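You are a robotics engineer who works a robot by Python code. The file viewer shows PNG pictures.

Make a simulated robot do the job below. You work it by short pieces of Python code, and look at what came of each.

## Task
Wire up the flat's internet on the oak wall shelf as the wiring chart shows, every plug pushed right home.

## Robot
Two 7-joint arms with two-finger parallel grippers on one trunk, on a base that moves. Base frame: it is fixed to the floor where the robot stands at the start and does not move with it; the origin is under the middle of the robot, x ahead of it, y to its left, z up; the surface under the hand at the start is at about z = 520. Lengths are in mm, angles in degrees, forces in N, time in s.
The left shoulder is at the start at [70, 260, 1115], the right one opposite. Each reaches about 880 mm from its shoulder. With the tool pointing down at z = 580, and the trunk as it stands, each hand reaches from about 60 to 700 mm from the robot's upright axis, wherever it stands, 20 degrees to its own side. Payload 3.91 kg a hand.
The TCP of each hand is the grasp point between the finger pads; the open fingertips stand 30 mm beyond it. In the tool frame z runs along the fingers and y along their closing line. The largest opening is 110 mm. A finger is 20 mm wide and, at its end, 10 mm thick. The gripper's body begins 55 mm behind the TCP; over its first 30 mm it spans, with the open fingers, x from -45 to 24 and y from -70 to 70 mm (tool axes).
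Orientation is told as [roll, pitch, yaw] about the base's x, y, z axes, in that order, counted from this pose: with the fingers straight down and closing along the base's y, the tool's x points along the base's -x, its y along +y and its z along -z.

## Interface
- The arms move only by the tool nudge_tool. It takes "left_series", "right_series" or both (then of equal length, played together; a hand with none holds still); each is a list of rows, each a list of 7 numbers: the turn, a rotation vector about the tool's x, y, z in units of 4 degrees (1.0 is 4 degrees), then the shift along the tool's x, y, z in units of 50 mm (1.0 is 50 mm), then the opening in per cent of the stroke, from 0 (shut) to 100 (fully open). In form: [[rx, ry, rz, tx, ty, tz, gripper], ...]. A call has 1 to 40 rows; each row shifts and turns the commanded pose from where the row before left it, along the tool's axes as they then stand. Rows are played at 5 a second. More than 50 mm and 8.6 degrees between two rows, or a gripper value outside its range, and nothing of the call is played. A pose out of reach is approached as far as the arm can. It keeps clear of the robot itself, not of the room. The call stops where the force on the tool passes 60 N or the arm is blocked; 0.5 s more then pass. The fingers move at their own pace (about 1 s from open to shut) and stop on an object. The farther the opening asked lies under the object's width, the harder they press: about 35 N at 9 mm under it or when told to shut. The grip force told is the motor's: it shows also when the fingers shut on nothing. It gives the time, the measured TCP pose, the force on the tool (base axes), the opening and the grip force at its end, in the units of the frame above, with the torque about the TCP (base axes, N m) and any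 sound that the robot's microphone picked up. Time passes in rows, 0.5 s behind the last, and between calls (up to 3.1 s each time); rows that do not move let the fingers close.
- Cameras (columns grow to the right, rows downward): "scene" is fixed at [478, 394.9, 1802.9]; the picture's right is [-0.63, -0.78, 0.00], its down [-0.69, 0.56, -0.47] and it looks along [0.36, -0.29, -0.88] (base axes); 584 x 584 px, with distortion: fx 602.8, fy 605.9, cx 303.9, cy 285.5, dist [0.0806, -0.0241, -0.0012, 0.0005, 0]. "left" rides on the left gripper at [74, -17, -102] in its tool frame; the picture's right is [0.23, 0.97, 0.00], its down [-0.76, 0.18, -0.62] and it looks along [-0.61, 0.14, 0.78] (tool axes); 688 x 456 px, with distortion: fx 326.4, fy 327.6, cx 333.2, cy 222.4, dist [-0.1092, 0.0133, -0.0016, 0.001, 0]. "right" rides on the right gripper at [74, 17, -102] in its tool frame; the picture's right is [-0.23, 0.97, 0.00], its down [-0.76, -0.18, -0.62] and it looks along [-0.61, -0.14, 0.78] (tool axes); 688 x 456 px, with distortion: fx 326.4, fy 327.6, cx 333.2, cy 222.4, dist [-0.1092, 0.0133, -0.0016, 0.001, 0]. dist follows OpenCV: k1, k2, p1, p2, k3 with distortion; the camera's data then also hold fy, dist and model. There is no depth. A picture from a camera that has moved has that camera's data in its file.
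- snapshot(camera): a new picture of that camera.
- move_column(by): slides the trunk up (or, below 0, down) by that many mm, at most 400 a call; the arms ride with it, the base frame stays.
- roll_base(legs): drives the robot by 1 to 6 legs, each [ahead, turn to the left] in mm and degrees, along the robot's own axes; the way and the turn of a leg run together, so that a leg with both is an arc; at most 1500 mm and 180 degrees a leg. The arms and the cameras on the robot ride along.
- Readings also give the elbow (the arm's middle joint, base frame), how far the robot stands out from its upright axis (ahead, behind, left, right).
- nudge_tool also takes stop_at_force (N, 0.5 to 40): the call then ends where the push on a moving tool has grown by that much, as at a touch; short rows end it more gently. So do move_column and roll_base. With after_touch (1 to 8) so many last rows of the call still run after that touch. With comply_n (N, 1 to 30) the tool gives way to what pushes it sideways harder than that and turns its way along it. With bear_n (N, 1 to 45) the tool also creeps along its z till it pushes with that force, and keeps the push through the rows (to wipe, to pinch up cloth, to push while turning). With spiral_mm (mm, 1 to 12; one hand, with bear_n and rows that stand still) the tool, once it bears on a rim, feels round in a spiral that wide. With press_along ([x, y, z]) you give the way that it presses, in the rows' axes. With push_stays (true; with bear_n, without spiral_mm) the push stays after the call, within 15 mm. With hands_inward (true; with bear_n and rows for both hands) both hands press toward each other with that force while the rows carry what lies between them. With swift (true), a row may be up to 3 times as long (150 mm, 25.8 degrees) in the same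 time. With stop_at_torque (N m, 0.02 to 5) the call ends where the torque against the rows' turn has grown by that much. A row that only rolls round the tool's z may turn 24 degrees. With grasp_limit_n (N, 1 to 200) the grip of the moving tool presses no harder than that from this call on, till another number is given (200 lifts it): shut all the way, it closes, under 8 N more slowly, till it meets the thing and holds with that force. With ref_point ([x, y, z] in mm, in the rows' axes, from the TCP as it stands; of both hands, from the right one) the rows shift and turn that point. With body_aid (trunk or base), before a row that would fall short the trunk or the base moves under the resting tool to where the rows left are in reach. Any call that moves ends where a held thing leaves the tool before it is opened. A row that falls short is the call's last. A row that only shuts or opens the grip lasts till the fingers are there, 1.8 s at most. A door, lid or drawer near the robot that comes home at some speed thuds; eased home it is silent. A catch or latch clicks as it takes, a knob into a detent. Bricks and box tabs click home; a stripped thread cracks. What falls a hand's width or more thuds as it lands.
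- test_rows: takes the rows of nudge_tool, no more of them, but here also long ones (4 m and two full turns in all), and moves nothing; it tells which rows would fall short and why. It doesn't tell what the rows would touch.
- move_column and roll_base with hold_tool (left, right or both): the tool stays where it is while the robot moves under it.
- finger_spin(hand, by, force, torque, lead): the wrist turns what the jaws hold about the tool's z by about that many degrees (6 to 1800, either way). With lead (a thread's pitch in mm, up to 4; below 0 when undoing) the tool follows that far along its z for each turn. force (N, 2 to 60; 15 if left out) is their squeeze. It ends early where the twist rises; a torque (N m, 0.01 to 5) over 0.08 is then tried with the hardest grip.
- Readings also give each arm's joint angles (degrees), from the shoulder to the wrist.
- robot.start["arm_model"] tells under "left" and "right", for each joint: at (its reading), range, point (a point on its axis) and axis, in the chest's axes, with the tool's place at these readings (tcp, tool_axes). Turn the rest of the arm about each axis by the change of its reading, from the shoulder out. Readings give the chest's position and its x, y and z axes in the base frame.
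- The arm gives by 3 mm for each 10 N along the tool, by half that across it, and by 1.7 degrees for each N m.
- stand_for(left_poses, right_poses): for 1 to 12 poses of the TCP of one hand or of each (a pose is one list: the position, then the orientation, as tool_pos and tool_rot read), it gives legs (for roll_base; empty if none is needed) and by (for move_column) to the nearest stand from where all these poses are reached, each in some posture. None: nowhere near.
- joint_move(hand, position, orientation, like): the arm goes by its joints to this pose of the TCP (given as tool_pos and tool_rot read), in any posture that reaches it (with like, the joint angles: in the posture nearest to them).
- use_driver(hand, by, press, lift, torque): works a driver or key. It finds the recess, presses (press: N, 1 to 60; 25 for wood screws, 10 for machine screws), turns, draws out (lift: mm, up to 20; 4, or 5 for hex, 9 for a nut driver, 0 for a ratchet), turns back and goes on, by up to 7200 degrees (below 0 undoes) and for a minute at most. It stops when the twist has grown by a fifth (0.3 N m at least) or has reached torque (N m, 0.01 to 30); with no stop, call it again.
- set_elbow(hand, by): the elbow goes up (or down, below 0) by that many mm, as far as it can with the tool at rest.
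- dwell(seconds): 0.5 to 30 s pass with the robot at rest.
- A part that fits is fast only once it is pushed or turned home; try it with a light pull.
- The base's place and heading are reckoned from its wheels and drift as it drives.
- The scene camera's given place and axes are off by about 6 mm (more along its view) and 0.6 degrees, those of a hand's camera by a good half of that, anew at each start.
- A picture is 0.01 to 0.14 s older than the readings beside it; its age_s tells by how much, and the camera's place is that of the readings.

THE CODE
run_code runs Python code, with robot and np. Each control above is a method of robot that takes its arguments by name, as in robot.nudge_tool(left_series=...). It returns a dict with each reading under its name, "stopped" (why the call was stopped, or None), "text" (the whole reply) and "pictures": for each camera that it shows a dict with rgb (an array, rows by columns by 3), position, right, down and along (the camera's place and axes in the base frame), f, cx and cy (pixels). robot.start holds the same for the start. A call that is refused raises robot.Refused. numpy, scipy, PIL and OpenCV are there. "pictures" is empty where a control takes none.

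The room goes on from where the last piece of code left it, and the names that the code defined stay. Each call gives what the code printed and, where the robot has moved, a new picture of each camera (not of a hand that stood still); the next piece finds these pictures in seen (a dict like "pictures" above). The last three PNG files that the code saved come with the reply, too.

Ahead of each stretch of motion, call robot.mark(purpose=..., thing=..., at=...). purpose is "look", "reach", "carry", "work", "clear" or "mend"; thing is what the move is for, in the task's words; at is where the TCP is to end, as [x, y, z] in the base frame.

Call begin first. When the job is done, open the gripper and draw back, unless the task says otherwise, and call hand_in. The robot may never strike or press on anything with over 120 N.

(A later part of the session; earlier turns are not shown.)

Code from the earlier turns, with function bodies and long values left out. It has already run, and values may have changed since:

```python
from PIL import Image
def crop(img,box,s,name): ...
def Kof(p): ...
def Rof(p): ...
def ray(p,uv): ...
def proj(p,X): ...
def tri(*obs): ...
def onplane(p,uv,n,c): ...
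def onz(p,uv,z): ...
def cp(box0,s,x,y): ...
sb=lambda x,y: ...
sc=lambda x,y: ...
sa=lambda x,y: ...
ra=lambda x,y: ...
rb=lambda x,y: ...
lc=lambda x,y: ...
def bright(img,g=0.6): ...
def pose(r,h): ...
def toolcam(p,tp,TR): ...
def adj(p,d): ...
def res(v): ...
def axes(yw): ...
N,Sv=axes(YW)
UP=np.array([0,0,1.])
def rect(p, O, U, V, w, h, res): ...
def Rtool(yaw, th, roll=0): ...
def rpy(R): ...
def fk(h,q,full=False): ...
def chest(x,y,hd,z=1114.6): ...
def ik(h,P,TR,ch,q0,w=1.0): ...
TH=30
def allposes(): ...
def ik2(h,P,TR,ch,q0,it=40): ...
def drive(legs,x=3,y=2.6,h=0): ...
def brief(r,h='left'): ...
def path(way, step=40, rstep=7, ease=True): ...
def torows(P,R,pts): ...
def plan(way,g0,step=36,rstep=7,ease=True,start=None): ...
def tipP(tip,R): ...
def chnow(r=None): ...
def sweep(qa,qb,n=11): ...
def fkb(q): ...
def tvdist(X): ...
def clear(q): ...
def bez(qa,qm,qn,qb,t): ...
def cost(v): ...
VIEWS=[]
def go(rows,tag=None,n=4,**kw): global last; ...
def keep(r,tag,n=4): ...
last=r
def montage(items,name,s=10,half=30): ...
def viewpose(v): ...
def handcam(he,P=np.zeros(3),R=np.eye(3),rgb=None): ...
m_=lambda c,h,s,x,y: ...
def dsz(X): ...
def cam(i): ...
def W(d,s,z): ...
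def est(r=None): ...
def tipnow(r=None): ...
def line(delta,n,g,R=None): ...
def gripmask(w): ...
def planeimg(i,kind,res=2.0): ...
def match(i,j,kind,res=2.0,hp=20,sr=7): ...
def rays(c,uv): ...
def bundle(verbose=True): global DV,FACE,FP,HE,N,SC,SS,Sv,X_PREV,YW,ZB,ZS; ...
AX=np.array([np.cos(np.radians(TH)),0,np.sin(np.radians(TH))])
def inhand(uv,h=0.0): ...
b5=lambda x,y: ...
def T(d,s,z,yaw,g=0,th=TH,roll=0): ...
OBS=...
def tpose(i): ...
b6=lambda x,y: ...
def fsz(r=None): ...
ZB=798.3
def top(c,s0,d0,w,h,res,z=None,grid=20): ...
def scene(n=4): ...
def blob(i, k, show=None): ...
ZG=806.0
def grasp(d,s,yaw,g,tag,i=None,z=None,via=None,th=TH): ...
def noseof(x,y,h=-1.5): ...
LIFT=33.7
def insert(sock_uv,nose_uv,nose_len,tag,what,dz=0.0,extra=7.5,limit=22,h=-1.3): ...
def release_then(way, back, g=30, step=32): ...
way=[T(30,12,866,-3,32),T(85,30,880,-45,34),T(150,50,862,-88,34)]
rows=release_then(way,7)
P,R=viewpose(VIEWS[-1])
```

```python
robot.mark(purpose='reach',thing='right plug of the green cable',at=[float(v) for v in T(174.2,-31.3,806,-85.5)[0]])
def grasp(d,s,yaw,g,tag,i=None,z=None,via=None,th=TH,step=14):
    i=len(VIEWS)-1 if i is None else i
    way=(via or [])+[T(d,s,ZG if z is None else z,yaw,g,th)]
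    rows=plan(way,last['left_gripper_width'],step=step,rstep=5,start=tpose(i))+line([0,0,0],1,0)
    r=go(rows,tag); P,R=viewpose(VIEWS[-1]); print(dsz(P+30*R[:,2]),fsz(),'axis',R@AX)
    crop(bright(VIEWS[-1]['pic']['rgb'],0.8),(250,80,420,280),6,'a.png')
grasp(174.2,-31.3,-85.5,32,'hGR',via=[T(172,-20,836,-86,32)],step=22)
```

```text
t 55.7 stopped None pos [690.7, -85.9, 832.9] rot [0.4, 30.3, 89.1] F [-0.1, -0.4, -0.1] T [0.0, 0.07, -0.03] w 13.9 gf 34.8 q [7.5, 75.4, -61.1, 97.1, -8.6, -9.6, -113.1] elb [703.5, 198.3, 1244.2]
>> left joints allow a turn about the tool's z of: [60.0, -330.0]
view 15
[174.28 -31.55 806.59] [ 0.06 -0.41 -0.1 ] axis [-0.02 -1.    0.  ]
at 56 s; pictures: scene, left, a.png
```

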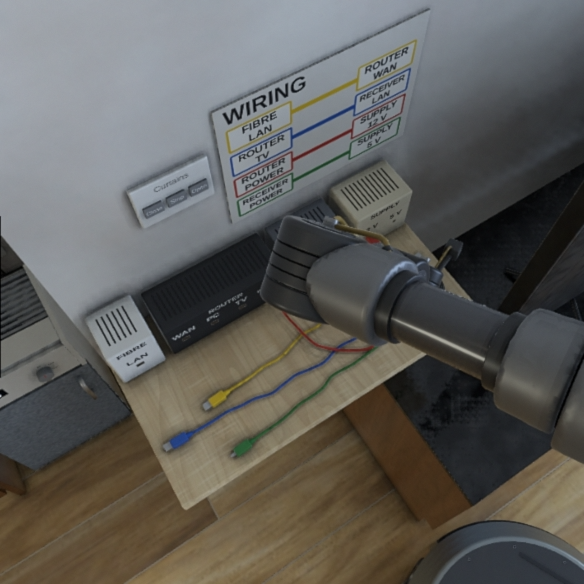

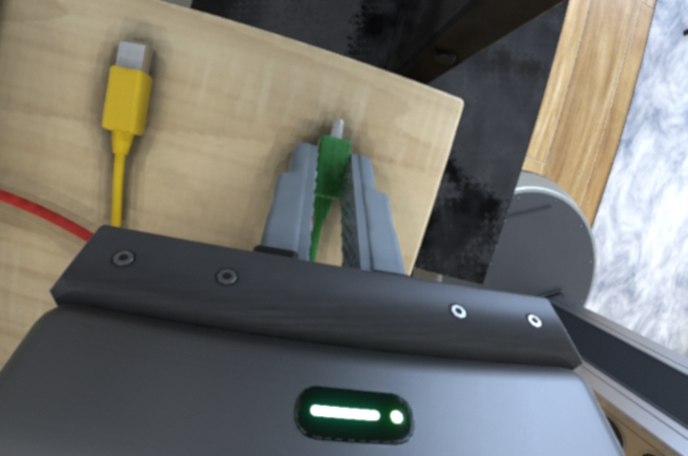

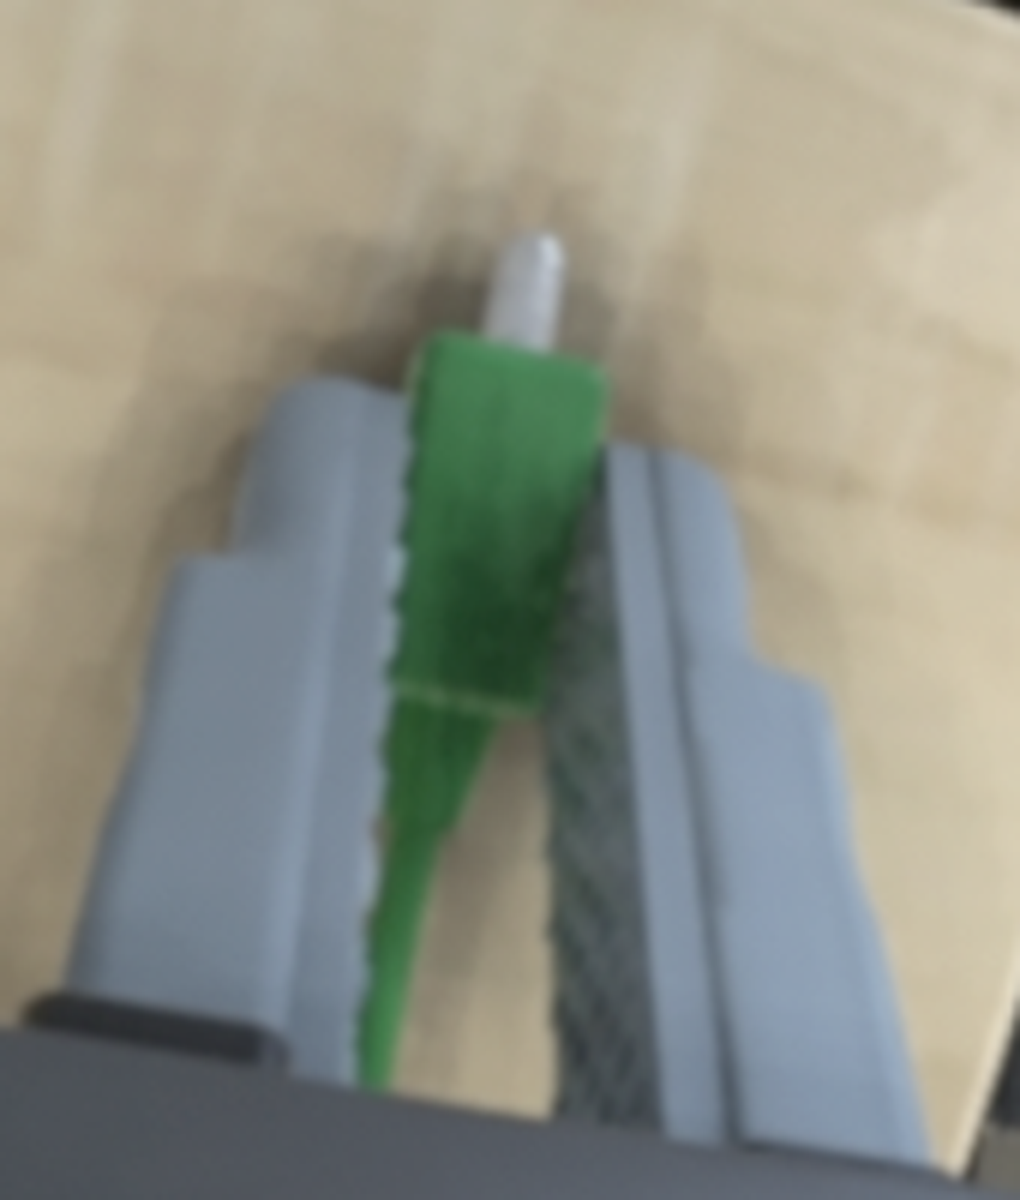

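```python
def zgrasp():
    P,R=viewpose(VIEWS[-1]); z=(P+30*R[:,2])[2]; return 0.5*z+0.5*ZG
z0=zgrasp(); print(z0)
way=[T(165,-48,z0+28,-66),T(105,-54,z0+42,-22),T(60,-49,z0+37,-3),T(34,SS['v5'],z0+LIFT,0)]
rows=plan(way,0,step=24,rstep=6.5,start=viewpose(VIEWS[-1])); print(len(rows),robot.test_rows(left_series=rows)['text'])
robot.mark(purpose='carry',thing='green plug to SUPPLY 5 V',at=[float(v) for v in way[-1][0]])
r=go(rows,'p5'); P,R=viewpose(VIEWS[-1]); print(dsz(P+30*R[:,2]),R@AX)
crop(bright(VIEWS[-1]['pic']['rgb'],0.8),(250,30,420,230),6,'a.png')
```

```text
806.293830591138
16 every row is in reach
t 59.3 stopped None pos [813.5, -129.9, 865.2] rot [-0.2, 29.9, 174.0] F [-0.3, 0.3, -0.1] T [0.01, -0.01, -0.05] w 13.9 gf 35.2 q [24.5, 61.4, -45.9, 83.9, -53.0, -51.1, -30.2] elb [693.9, 118.1, 1187.2]
>> left joints allow a turn about the tool's z of: [160.0, -360.0]
view 16
[ 34.11 -47.41 840.25] [ 0.99 -0.1  -0.  ]
at 59 s; pictures: scene, left, a.png
```

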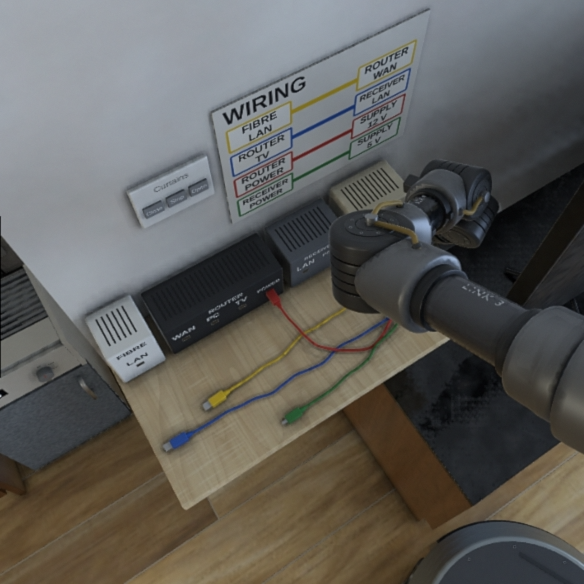

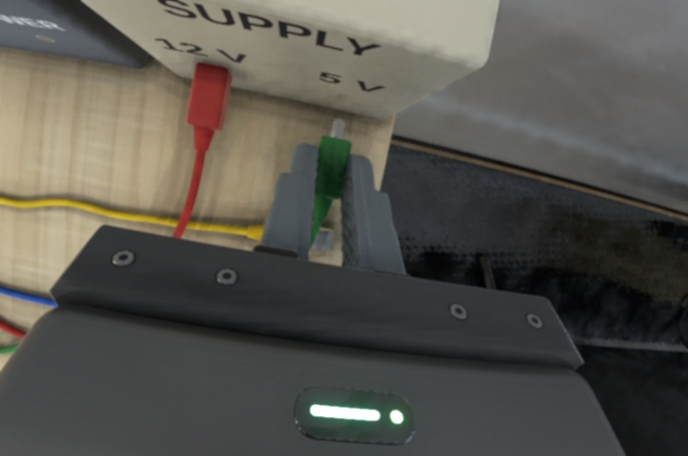

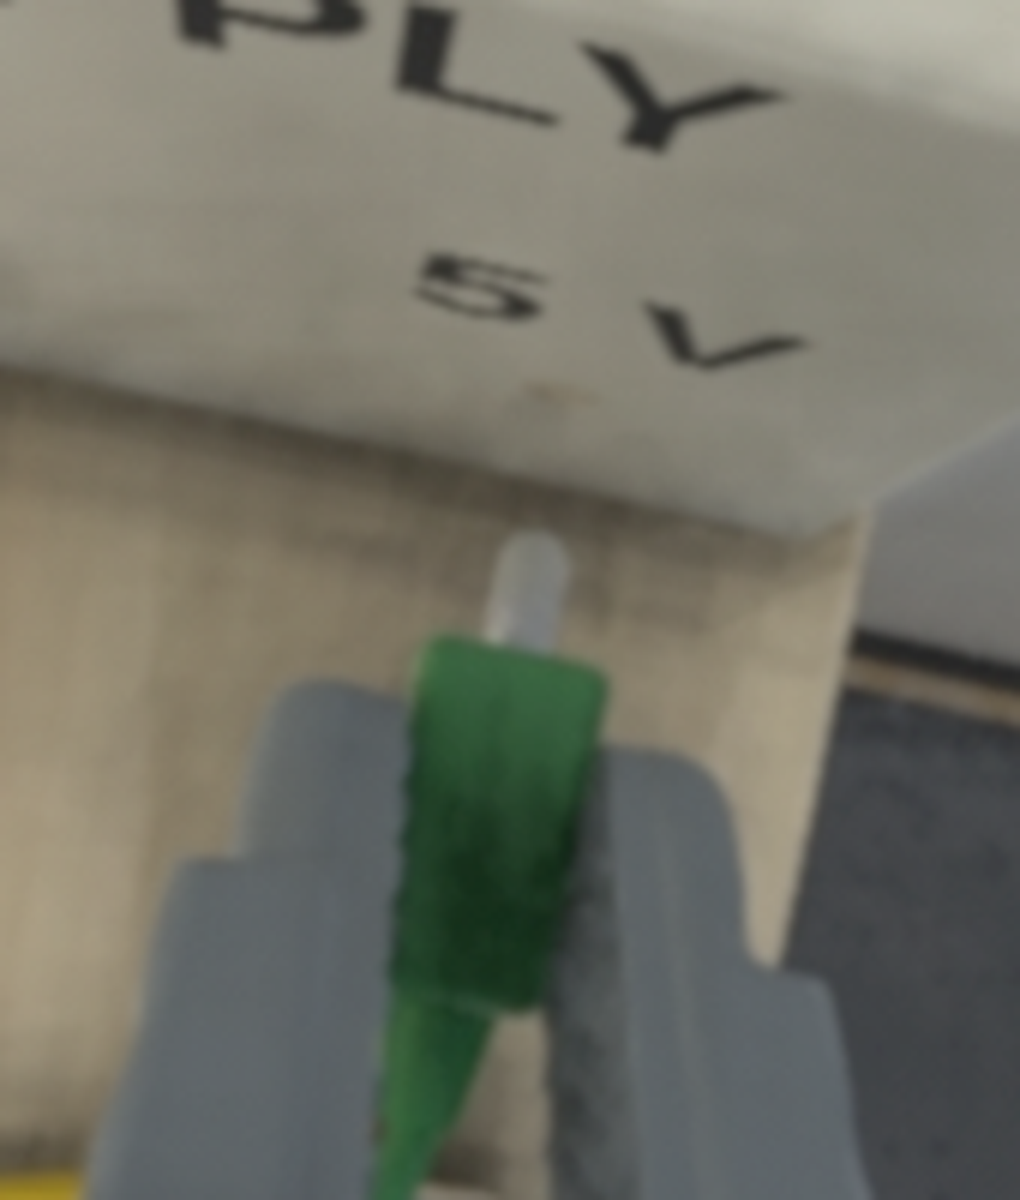

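```python
insert(b6(558,394),b6(536,528),10,'i5','push the green plug into SUPPLY 5 V',dz=-0.2,h=-2)
Image.fromarray(top(scene(),550,-30,660,320,2.3,grid=50)).save('b.png')
```

```text
socket [34.02 -0.29] nose [23.64  0.08] gap 10.387873143545548
ds 0.3410550459553034
t 62.3 stopped None pos [834.1, -131.6, 866.7] rot [-0.4, 29.3, 173.9] F [-13.9, 3.4, 2.8] T [0.05, 0.25, 0.06] w 13.9 gf 35.0 q [26.1, 61.2, -46.3, 78.5, -50.7, -47.4, -35.3] elb [694.6, 110.4, 1191.9]
>> left joints allow a turn about the tool's z of: [160.0, -360.0]
>> heard: snap
view 17
tip [ 14.25 -47.32 840.64] moved 19.85888032373571 of 20.387873143545548 F [14.17  2.    2.8 ]
at 62 s; pictures: scene, right, left, a.png, b.png
```

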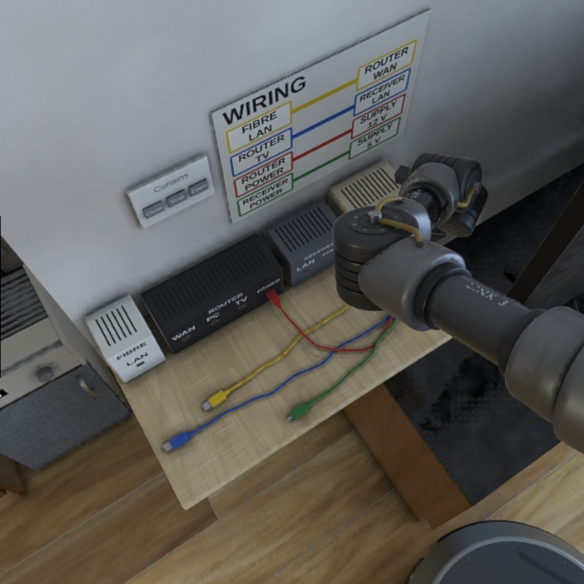

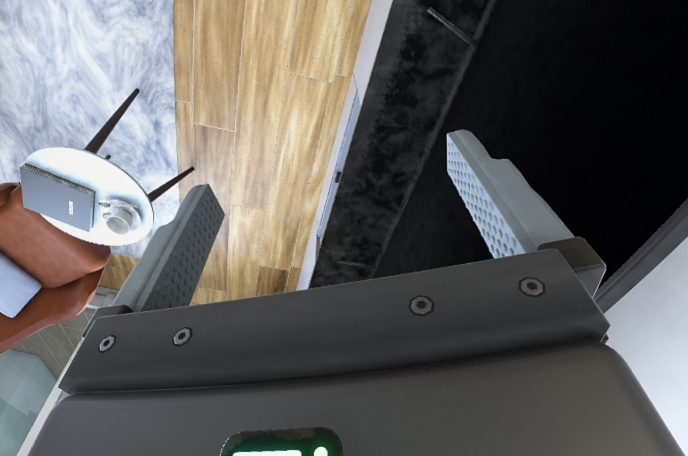

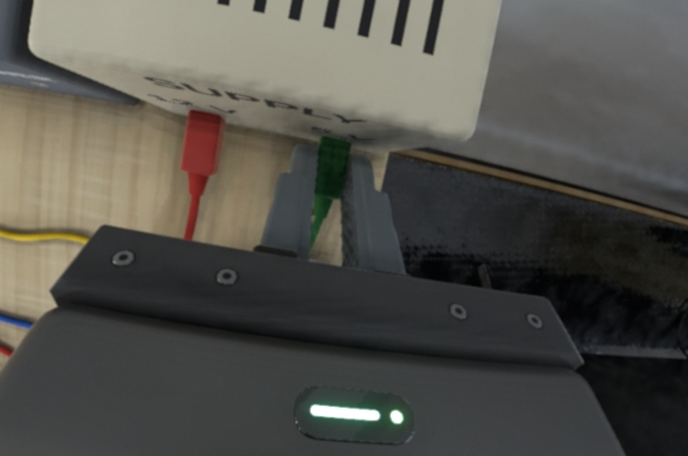

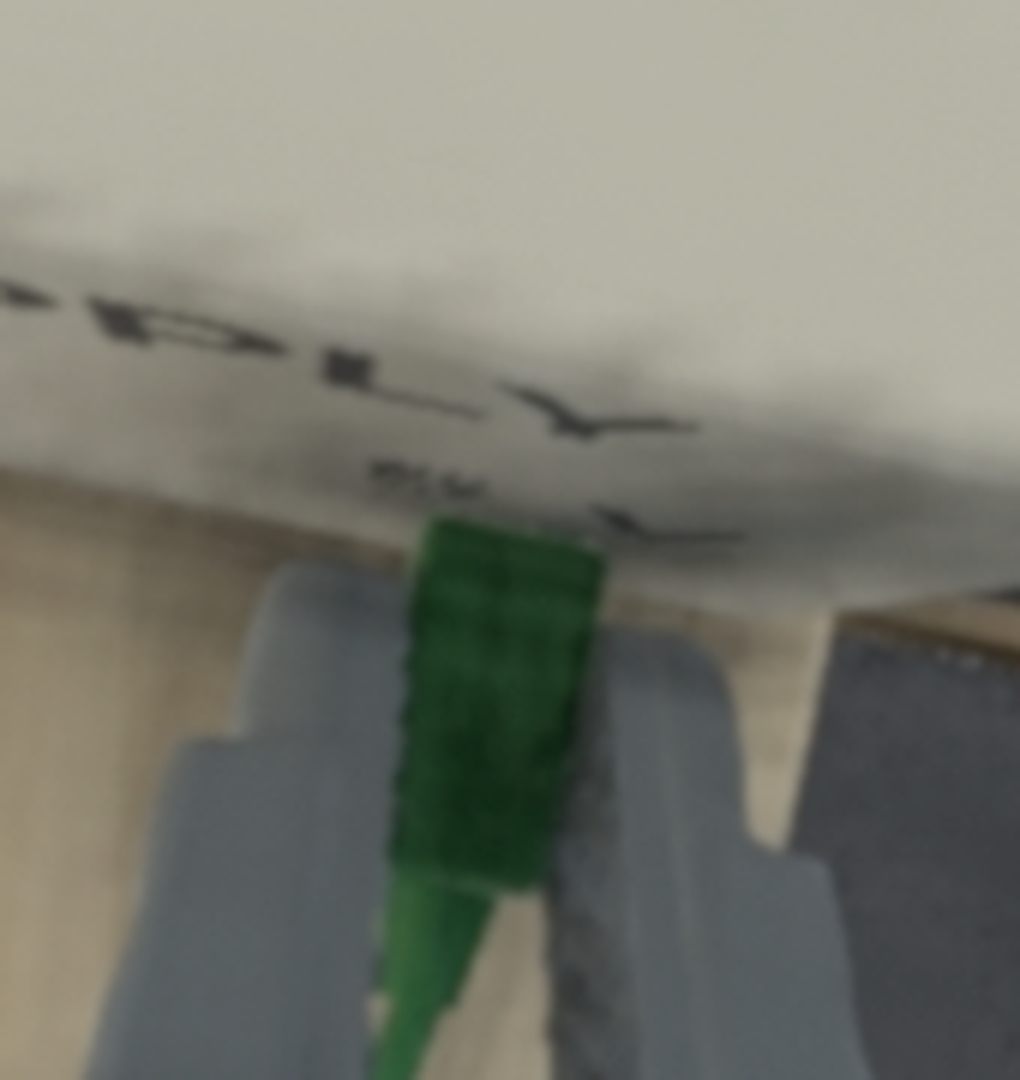

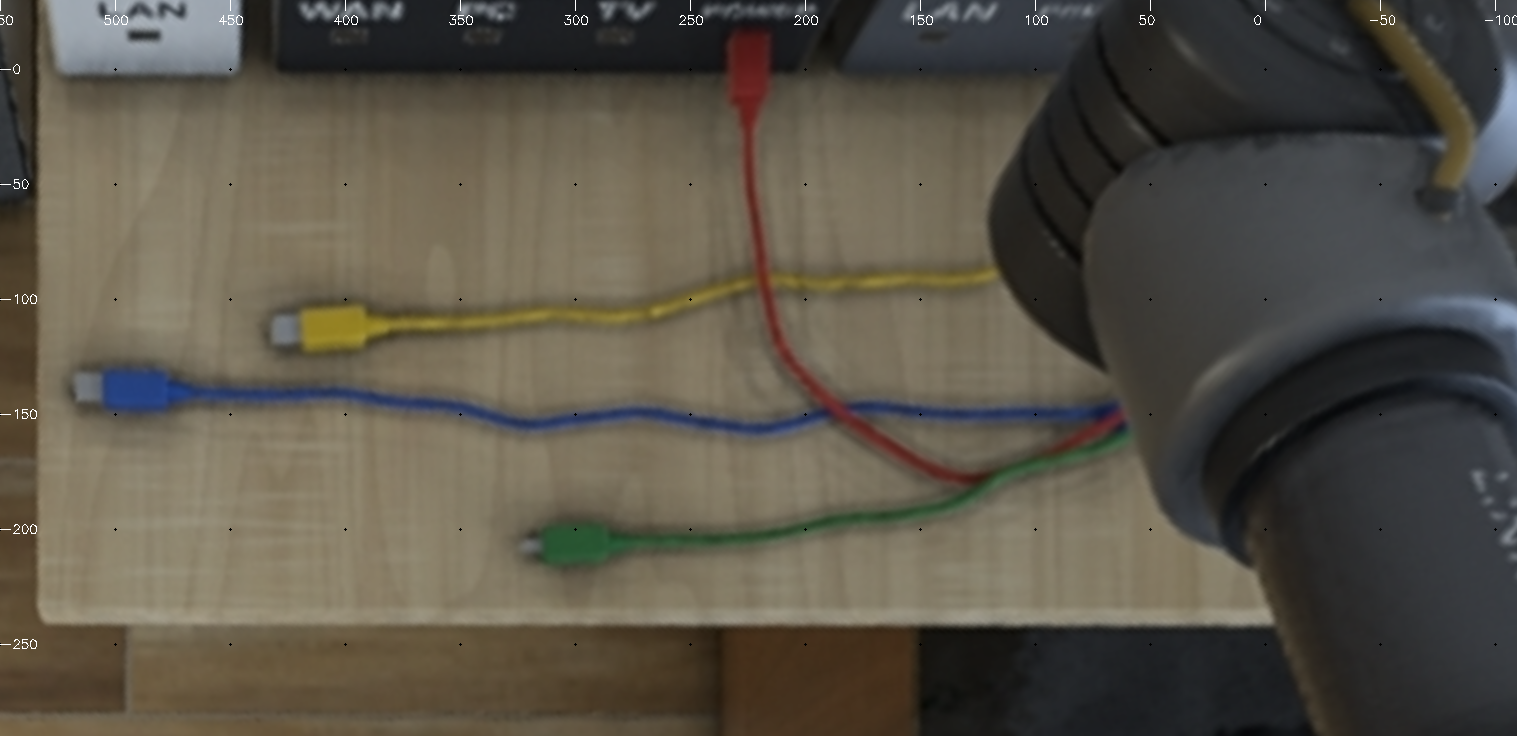

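```python
robot.mark(purpose='clear',thing='green plug in SUPPLY 5 V',at=[float(v) for v in T(30,-47,868,0)[0]])
way=[T(30,-47,868,2,32),T(95,60,885,32,32),T(175,205,868,70,32),T(206,288,836,91,32)]
rows=release_then(way,7.5,step=36); print(len(rows),robot.test_rows(left_series=rows)['text'])
robot.mark(purpose='reach',thing='left plug of the green cable',at=[float(v) for v in T(207,300,806,91)[0]])
r=go(rows,'aGL'); P,R=viewpose(VIEWS[-1]); print(dsz(P+30*R[:,2]),fsz())
Image.fromarray(top(cam(len(VIEWS)-1),340,175,80,65,14,z=ZB+12,grid=10)).save('a.png')
Image.fromarray(top(scene(),550,-30,660,320,2.3,grid=50)).save('b.png')
```

```text
18 every row is in reach
t 66.8 stopped None pos [688.3, 204.5, 859.6] rot [0.5, 30.2, -94.5] F [-1.3, -0.2, -0.2] T [0.0, 0.01, -0.03] w 31.7 gf 0.0 q [43.1, 81.8, -106.9, 103.1, -59.5, -22.6, 87.5] elb [723.1, 180.4, 1293.9]
>> left joints allow a turn about the tool's z of: [260.0, -80.0]
view 18
[207.17 288.57 833.43] [ 1.27 -0.33 -0.2 ]
at 67 s; pictures: scene, right, left, a.png, b.png
```

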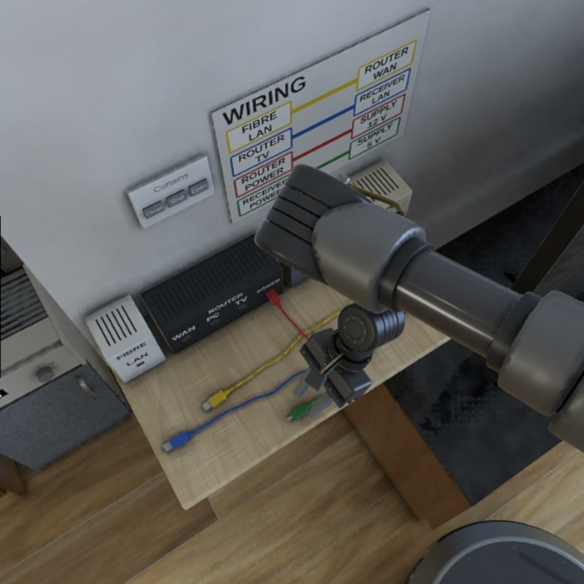

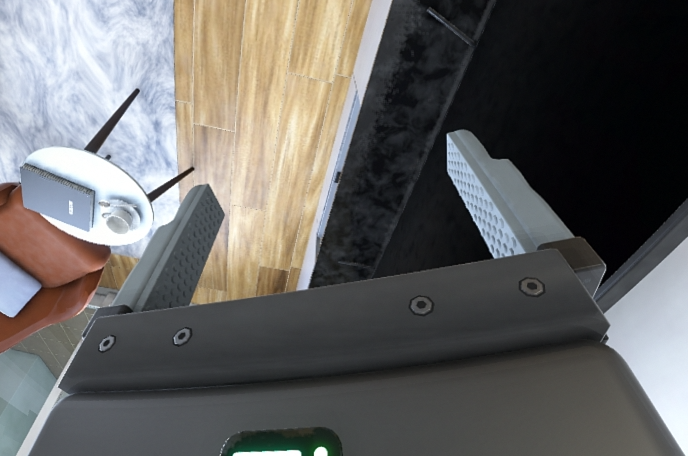

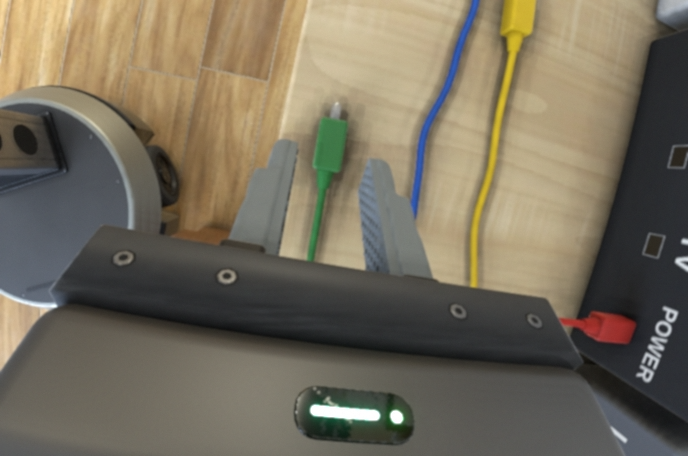

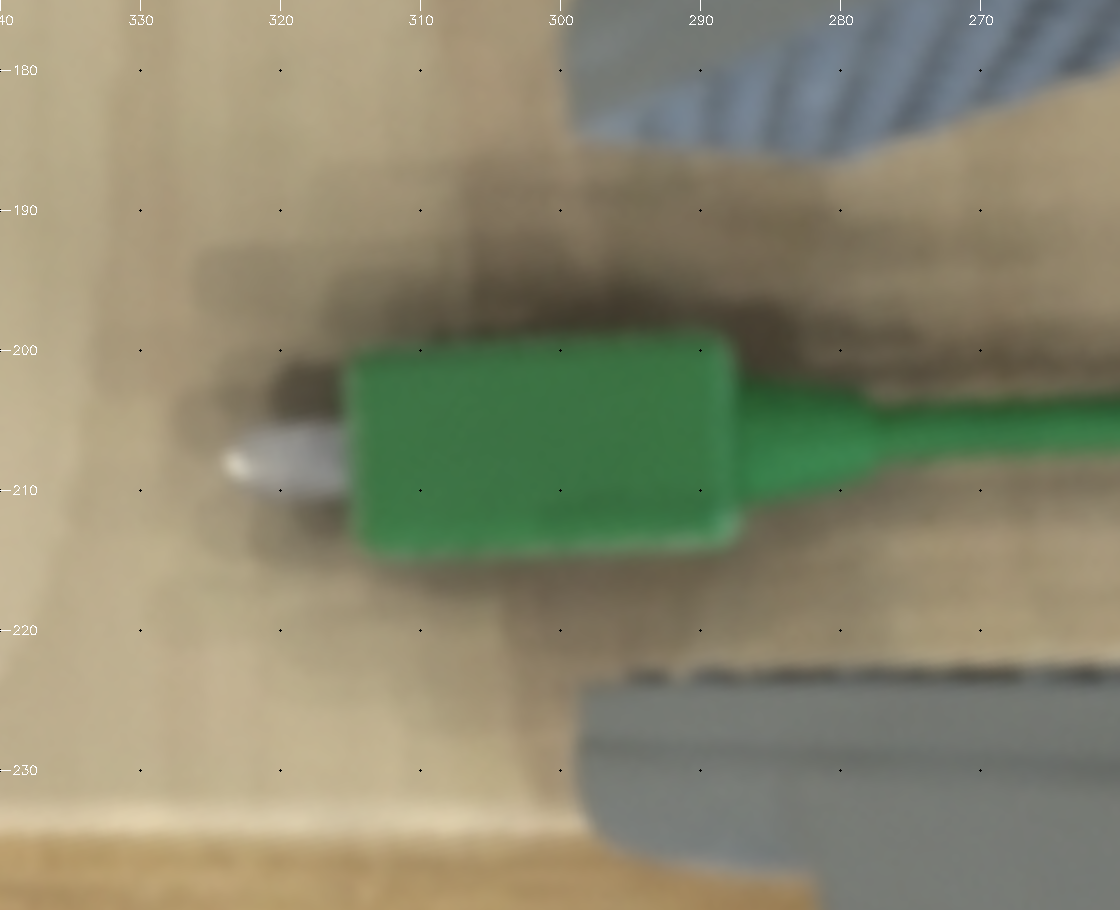

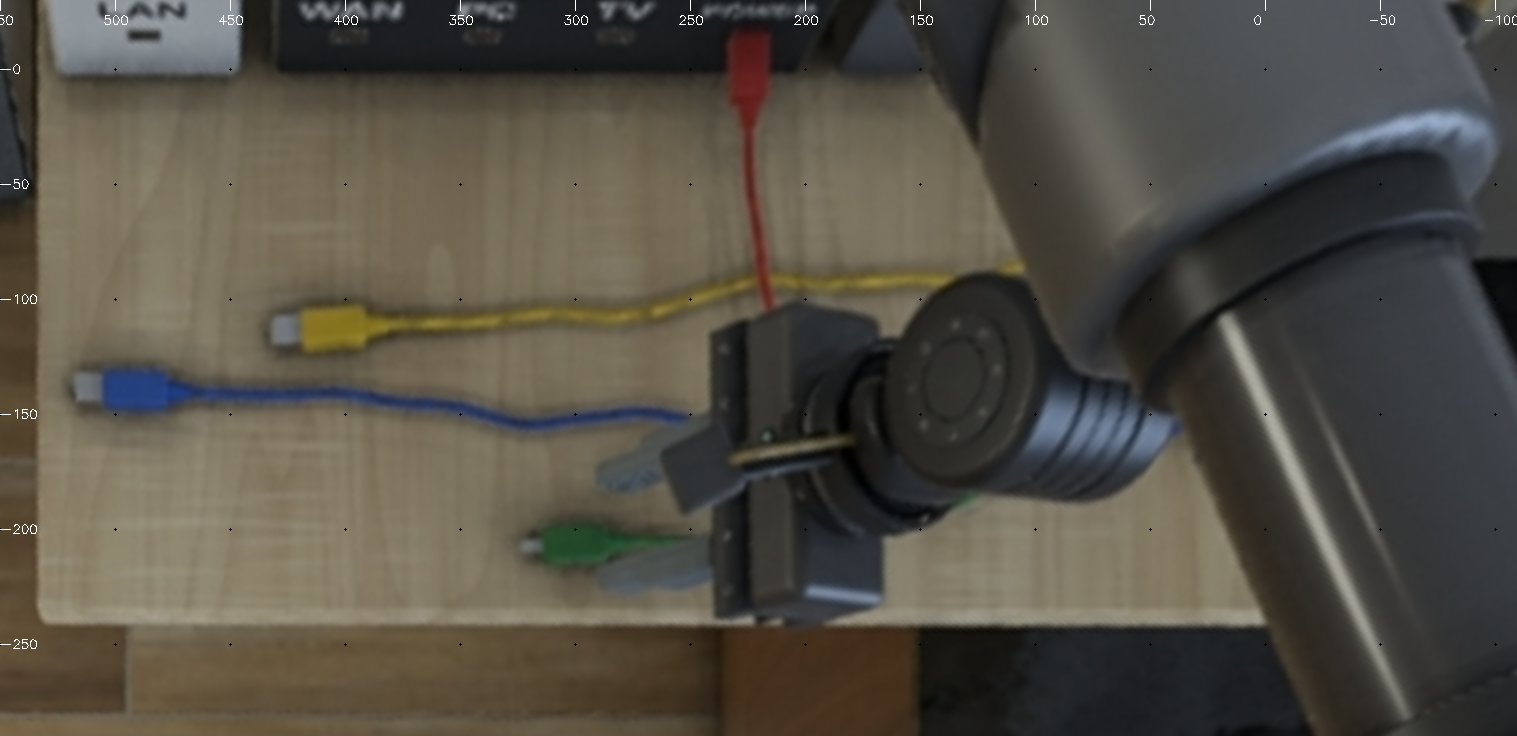

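```python
OBS.append((18,'tv',blob(18,'tv'),.5))
for j in (2,6):
    for k in 'PF': match(j,18,k)
bundle(1); print(DV[18]); P,R=tpose(18); print(dsz(P+30*R[:,2]))
P0_,_=viewpose(VIEWS[18])
dd=dsz(P)-dsz(P0_)
grasp(206.8+dd[0],301.3+dd[1],93.3,32,'hGL')
```

```text
18 tv [ 0.93 -1.16] area 172
2 18 P 9 [-0.8   1.18]
2 18 F 1 [-1.44  0.99]
6 18 P 32 [-0.92  1.27]
6 18 F 3 [-1.08  1.39]
cost 275.2173630323931 n 476
he [-0.18  1.85 -3.25  0.01 -0.19 -0.01] [0.21 0.18 0.52 0.05 0.05 0.06]
yw,face,zs,zb,hw,tz [ -5.73 871.88 837.42 797.5    9.68  29.68] [0.05 0.35 0.7  0.74 0.1  0.44]
{'fib': 486.4, 'wan': 400.2, 'pc': 344.4, 'tv': 288.4, 'rpow': 232.2, 'lan': 154.1, 'pow': 94.1, 'v12': 12.1, 'v5': -48.1}
[ 0.42 -0.68  0.59 -0.08 -0.   -0.05]
[206.7  287.91 833.99]
t 68.9 stopped None pos [692.0, 217.7, 832.5] rot [0.1, 29.9, -92.3] F [-0.1, 0.1, 0.0] T [0.0, 0.0, -0.03] w 13.7 gf 35.4 q [39.3, 79.4, -108.0, 97.1, -53.3, -19.7, 85.7] elb [717.7, 177.7, 1279.4]
>> left joints allow a turn about the tool's z of: [260.0, -80.0]
view 19
[204.9  300.97 805.59] [0.11 0.09 0.  ] axis [ 0.04  1.   -0.  ]
at 69 s; pictures: scene, left, a.png
```

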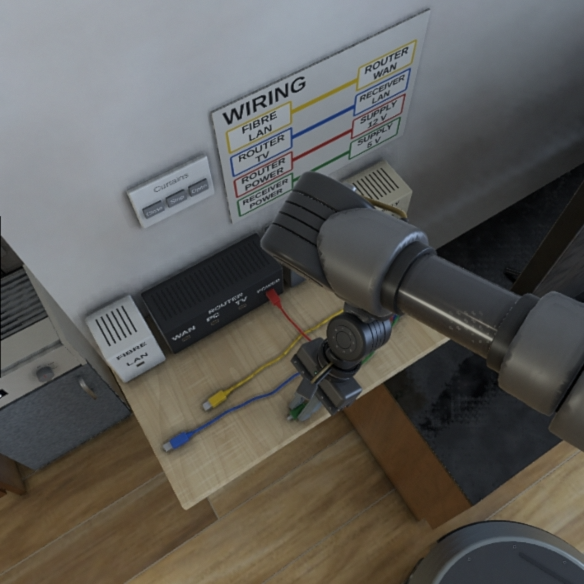

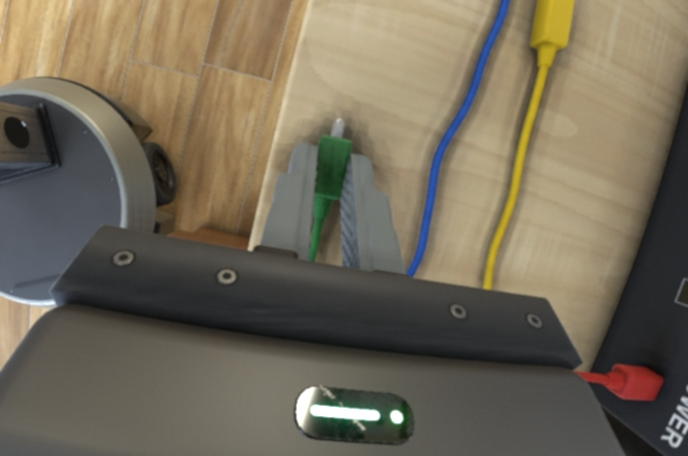

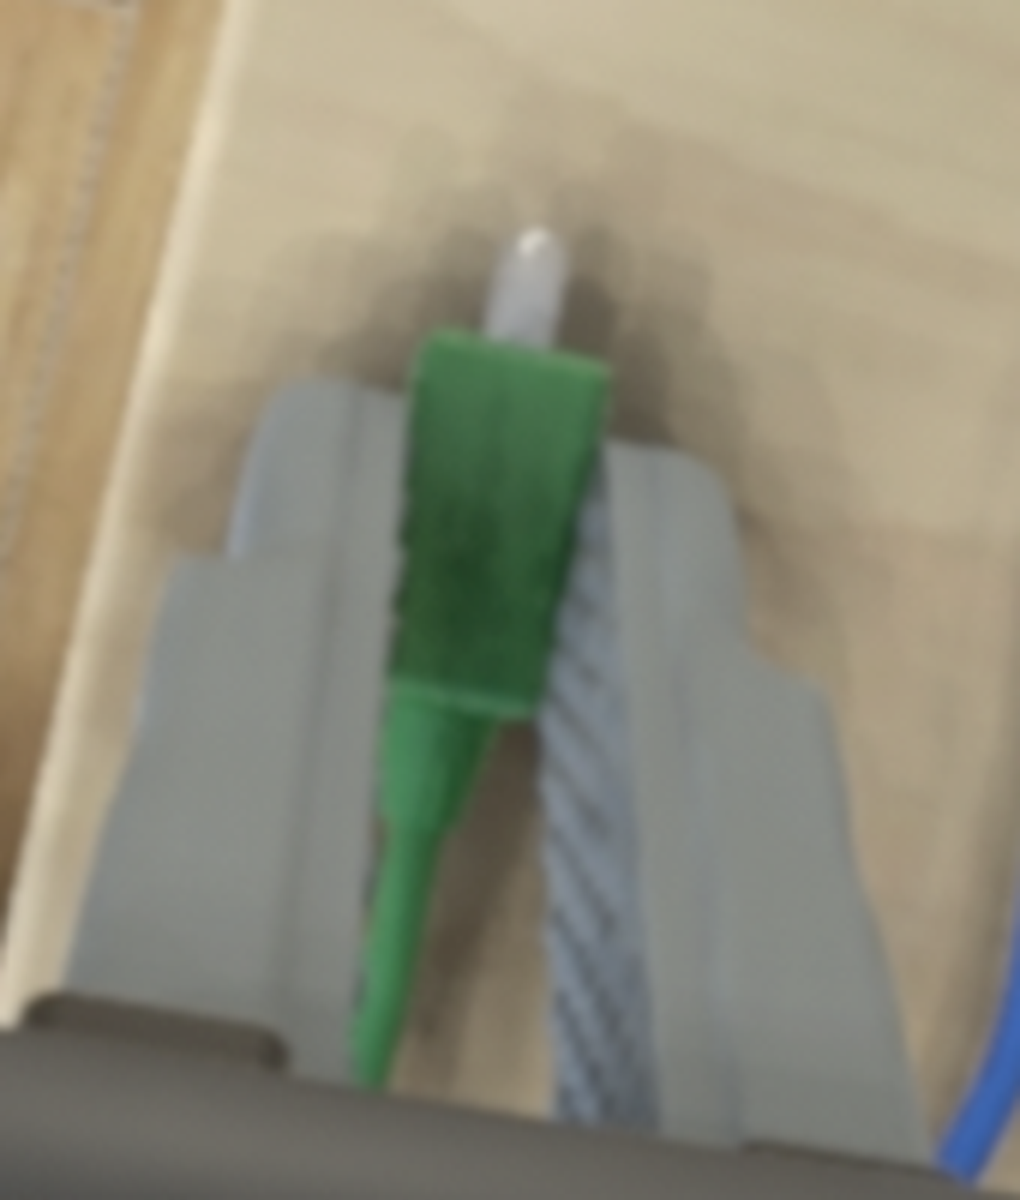

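```python
z0=zgrasp(); print(z0)
way=[T(196,272,z0+30,76),T(150,170,z0+54,36),T(80,97,z0+44,3),T(34,SS['pow'],z0+LIFT,0)]
rows=plan(way,0,step=27,rstep=6.5,start=viewpose(VIEWS[-1])); print(len(rows),robot.test_rows(left_series=rows)['text'])
robot.mark(purpose='carry',thing='green plug to RECEIVER POWER',at=[float(v) for v in way[-1][0]])
r=go(rows,'pPW'); P,R=viewpose(VIEWS[-1]); print(dsz(P+30*R[:,2]),R@AX)
crop(bright(VIEWS[-1]['pic']['rgb'],0.8),(250,30,420,230),6,'a.png')
```

```text
805.7938600844653
18 every row is in reach
t 73.0 stopped None pos [827.5, 11.8, 865.5] rot [0.0, 29.7, 174.1] F [0.5, 0.2, 0.4] T [0.01, -0.02, 0.01] w 13.7 gf 34.6 q [49.3, 80.6, -104.4, 95.4, -25.6, -38.7, -20.7] elb [724.3, 172.1, 1297.7]
>> left joints allow a turn about the tool's z of: [150.0, -190.0]
view 20
[ 34.14  94.59 838.7 ] [ 0.99 -0.1  -0.01]
at 73 s; pictures: scene, left, a.png
```

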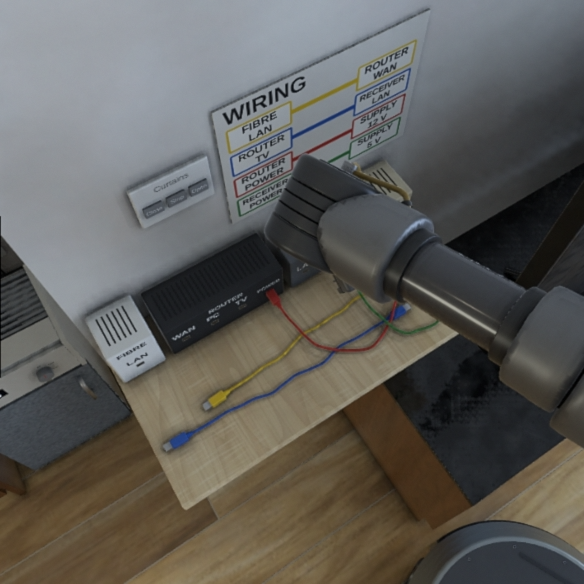

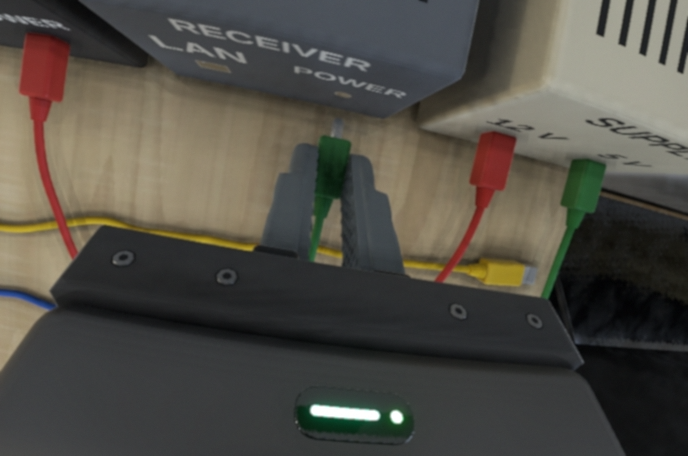

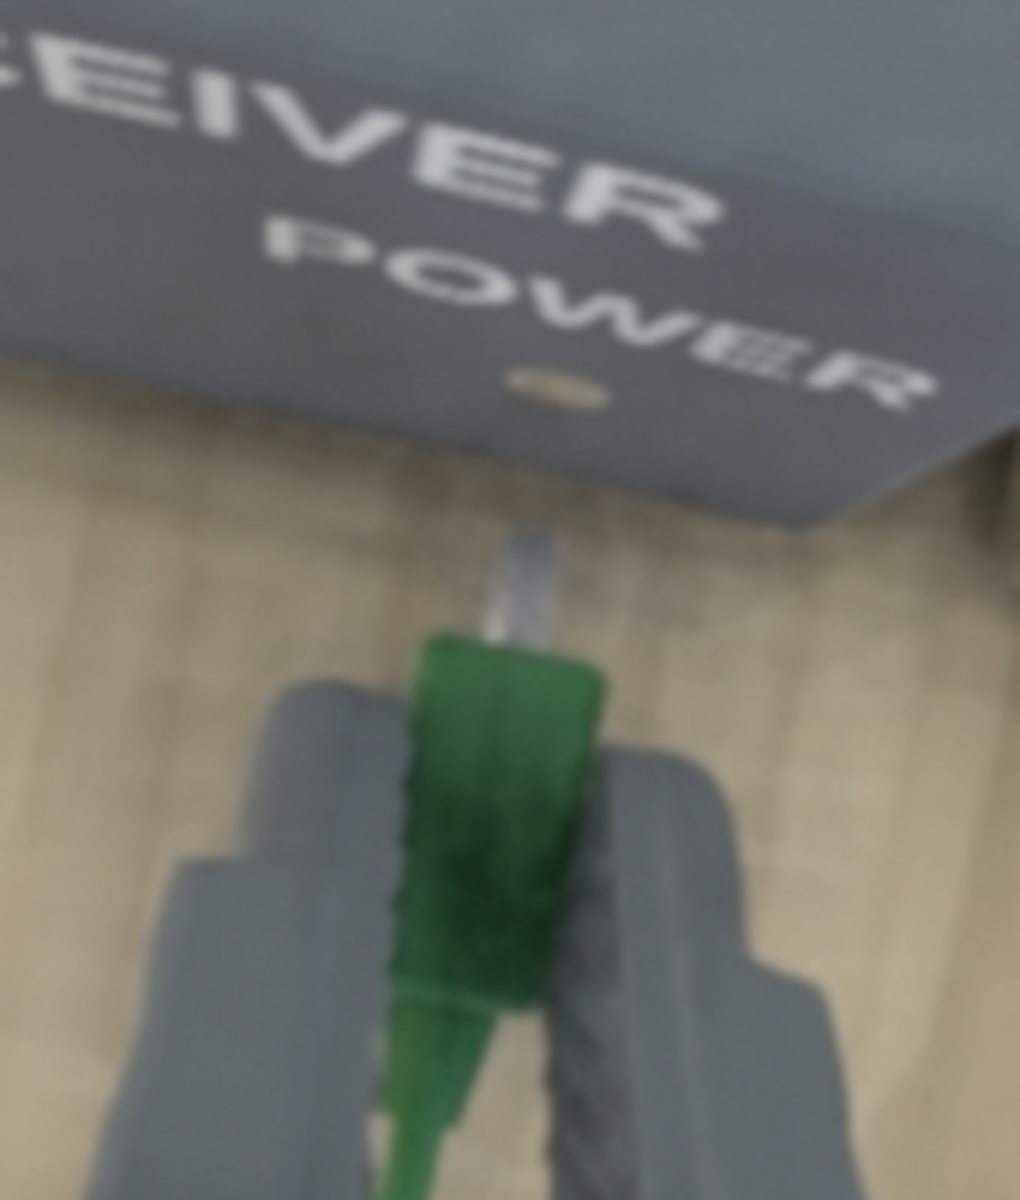

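```python
insert(b6(557,389),b6(534,526),10,'iPW','push the green plug into RECEIVER POWER',dz=0.5,h=-1.5)
Image.fromarray(top(scene(),550,-30,660,320,2.3,grid=50)).save('b.png')
```

```text
socket [34.24 -0.49] nose [23.64 -0.15] gap 10.597867603605671
ds 0.3209226090038837
t 75.9 stopped None pos [848.0, 8.9, 866.7] rot [-0.1, 28.9, 174.0] F [-14.4, 1.6, 0.3] T [0.0, 0.28, -0.01] w 13.7 gf 34.7 q [49.7, 80.2, -103.4, 90.5, -26.0, -33.7, -22.8] elb [726.2, 168.1, 1295.8]
>> left joints allow a turn about the tool's z of: [150.0, -200.0]
>> heard: snap
view 21
tip [ 14.03  94.18 839.97] moved 20.104866057613457 of 20.59786760360567 F [14.49  0.16  0.3 ]
at 76 s; pictures: scene, left, a.png, b.png
```

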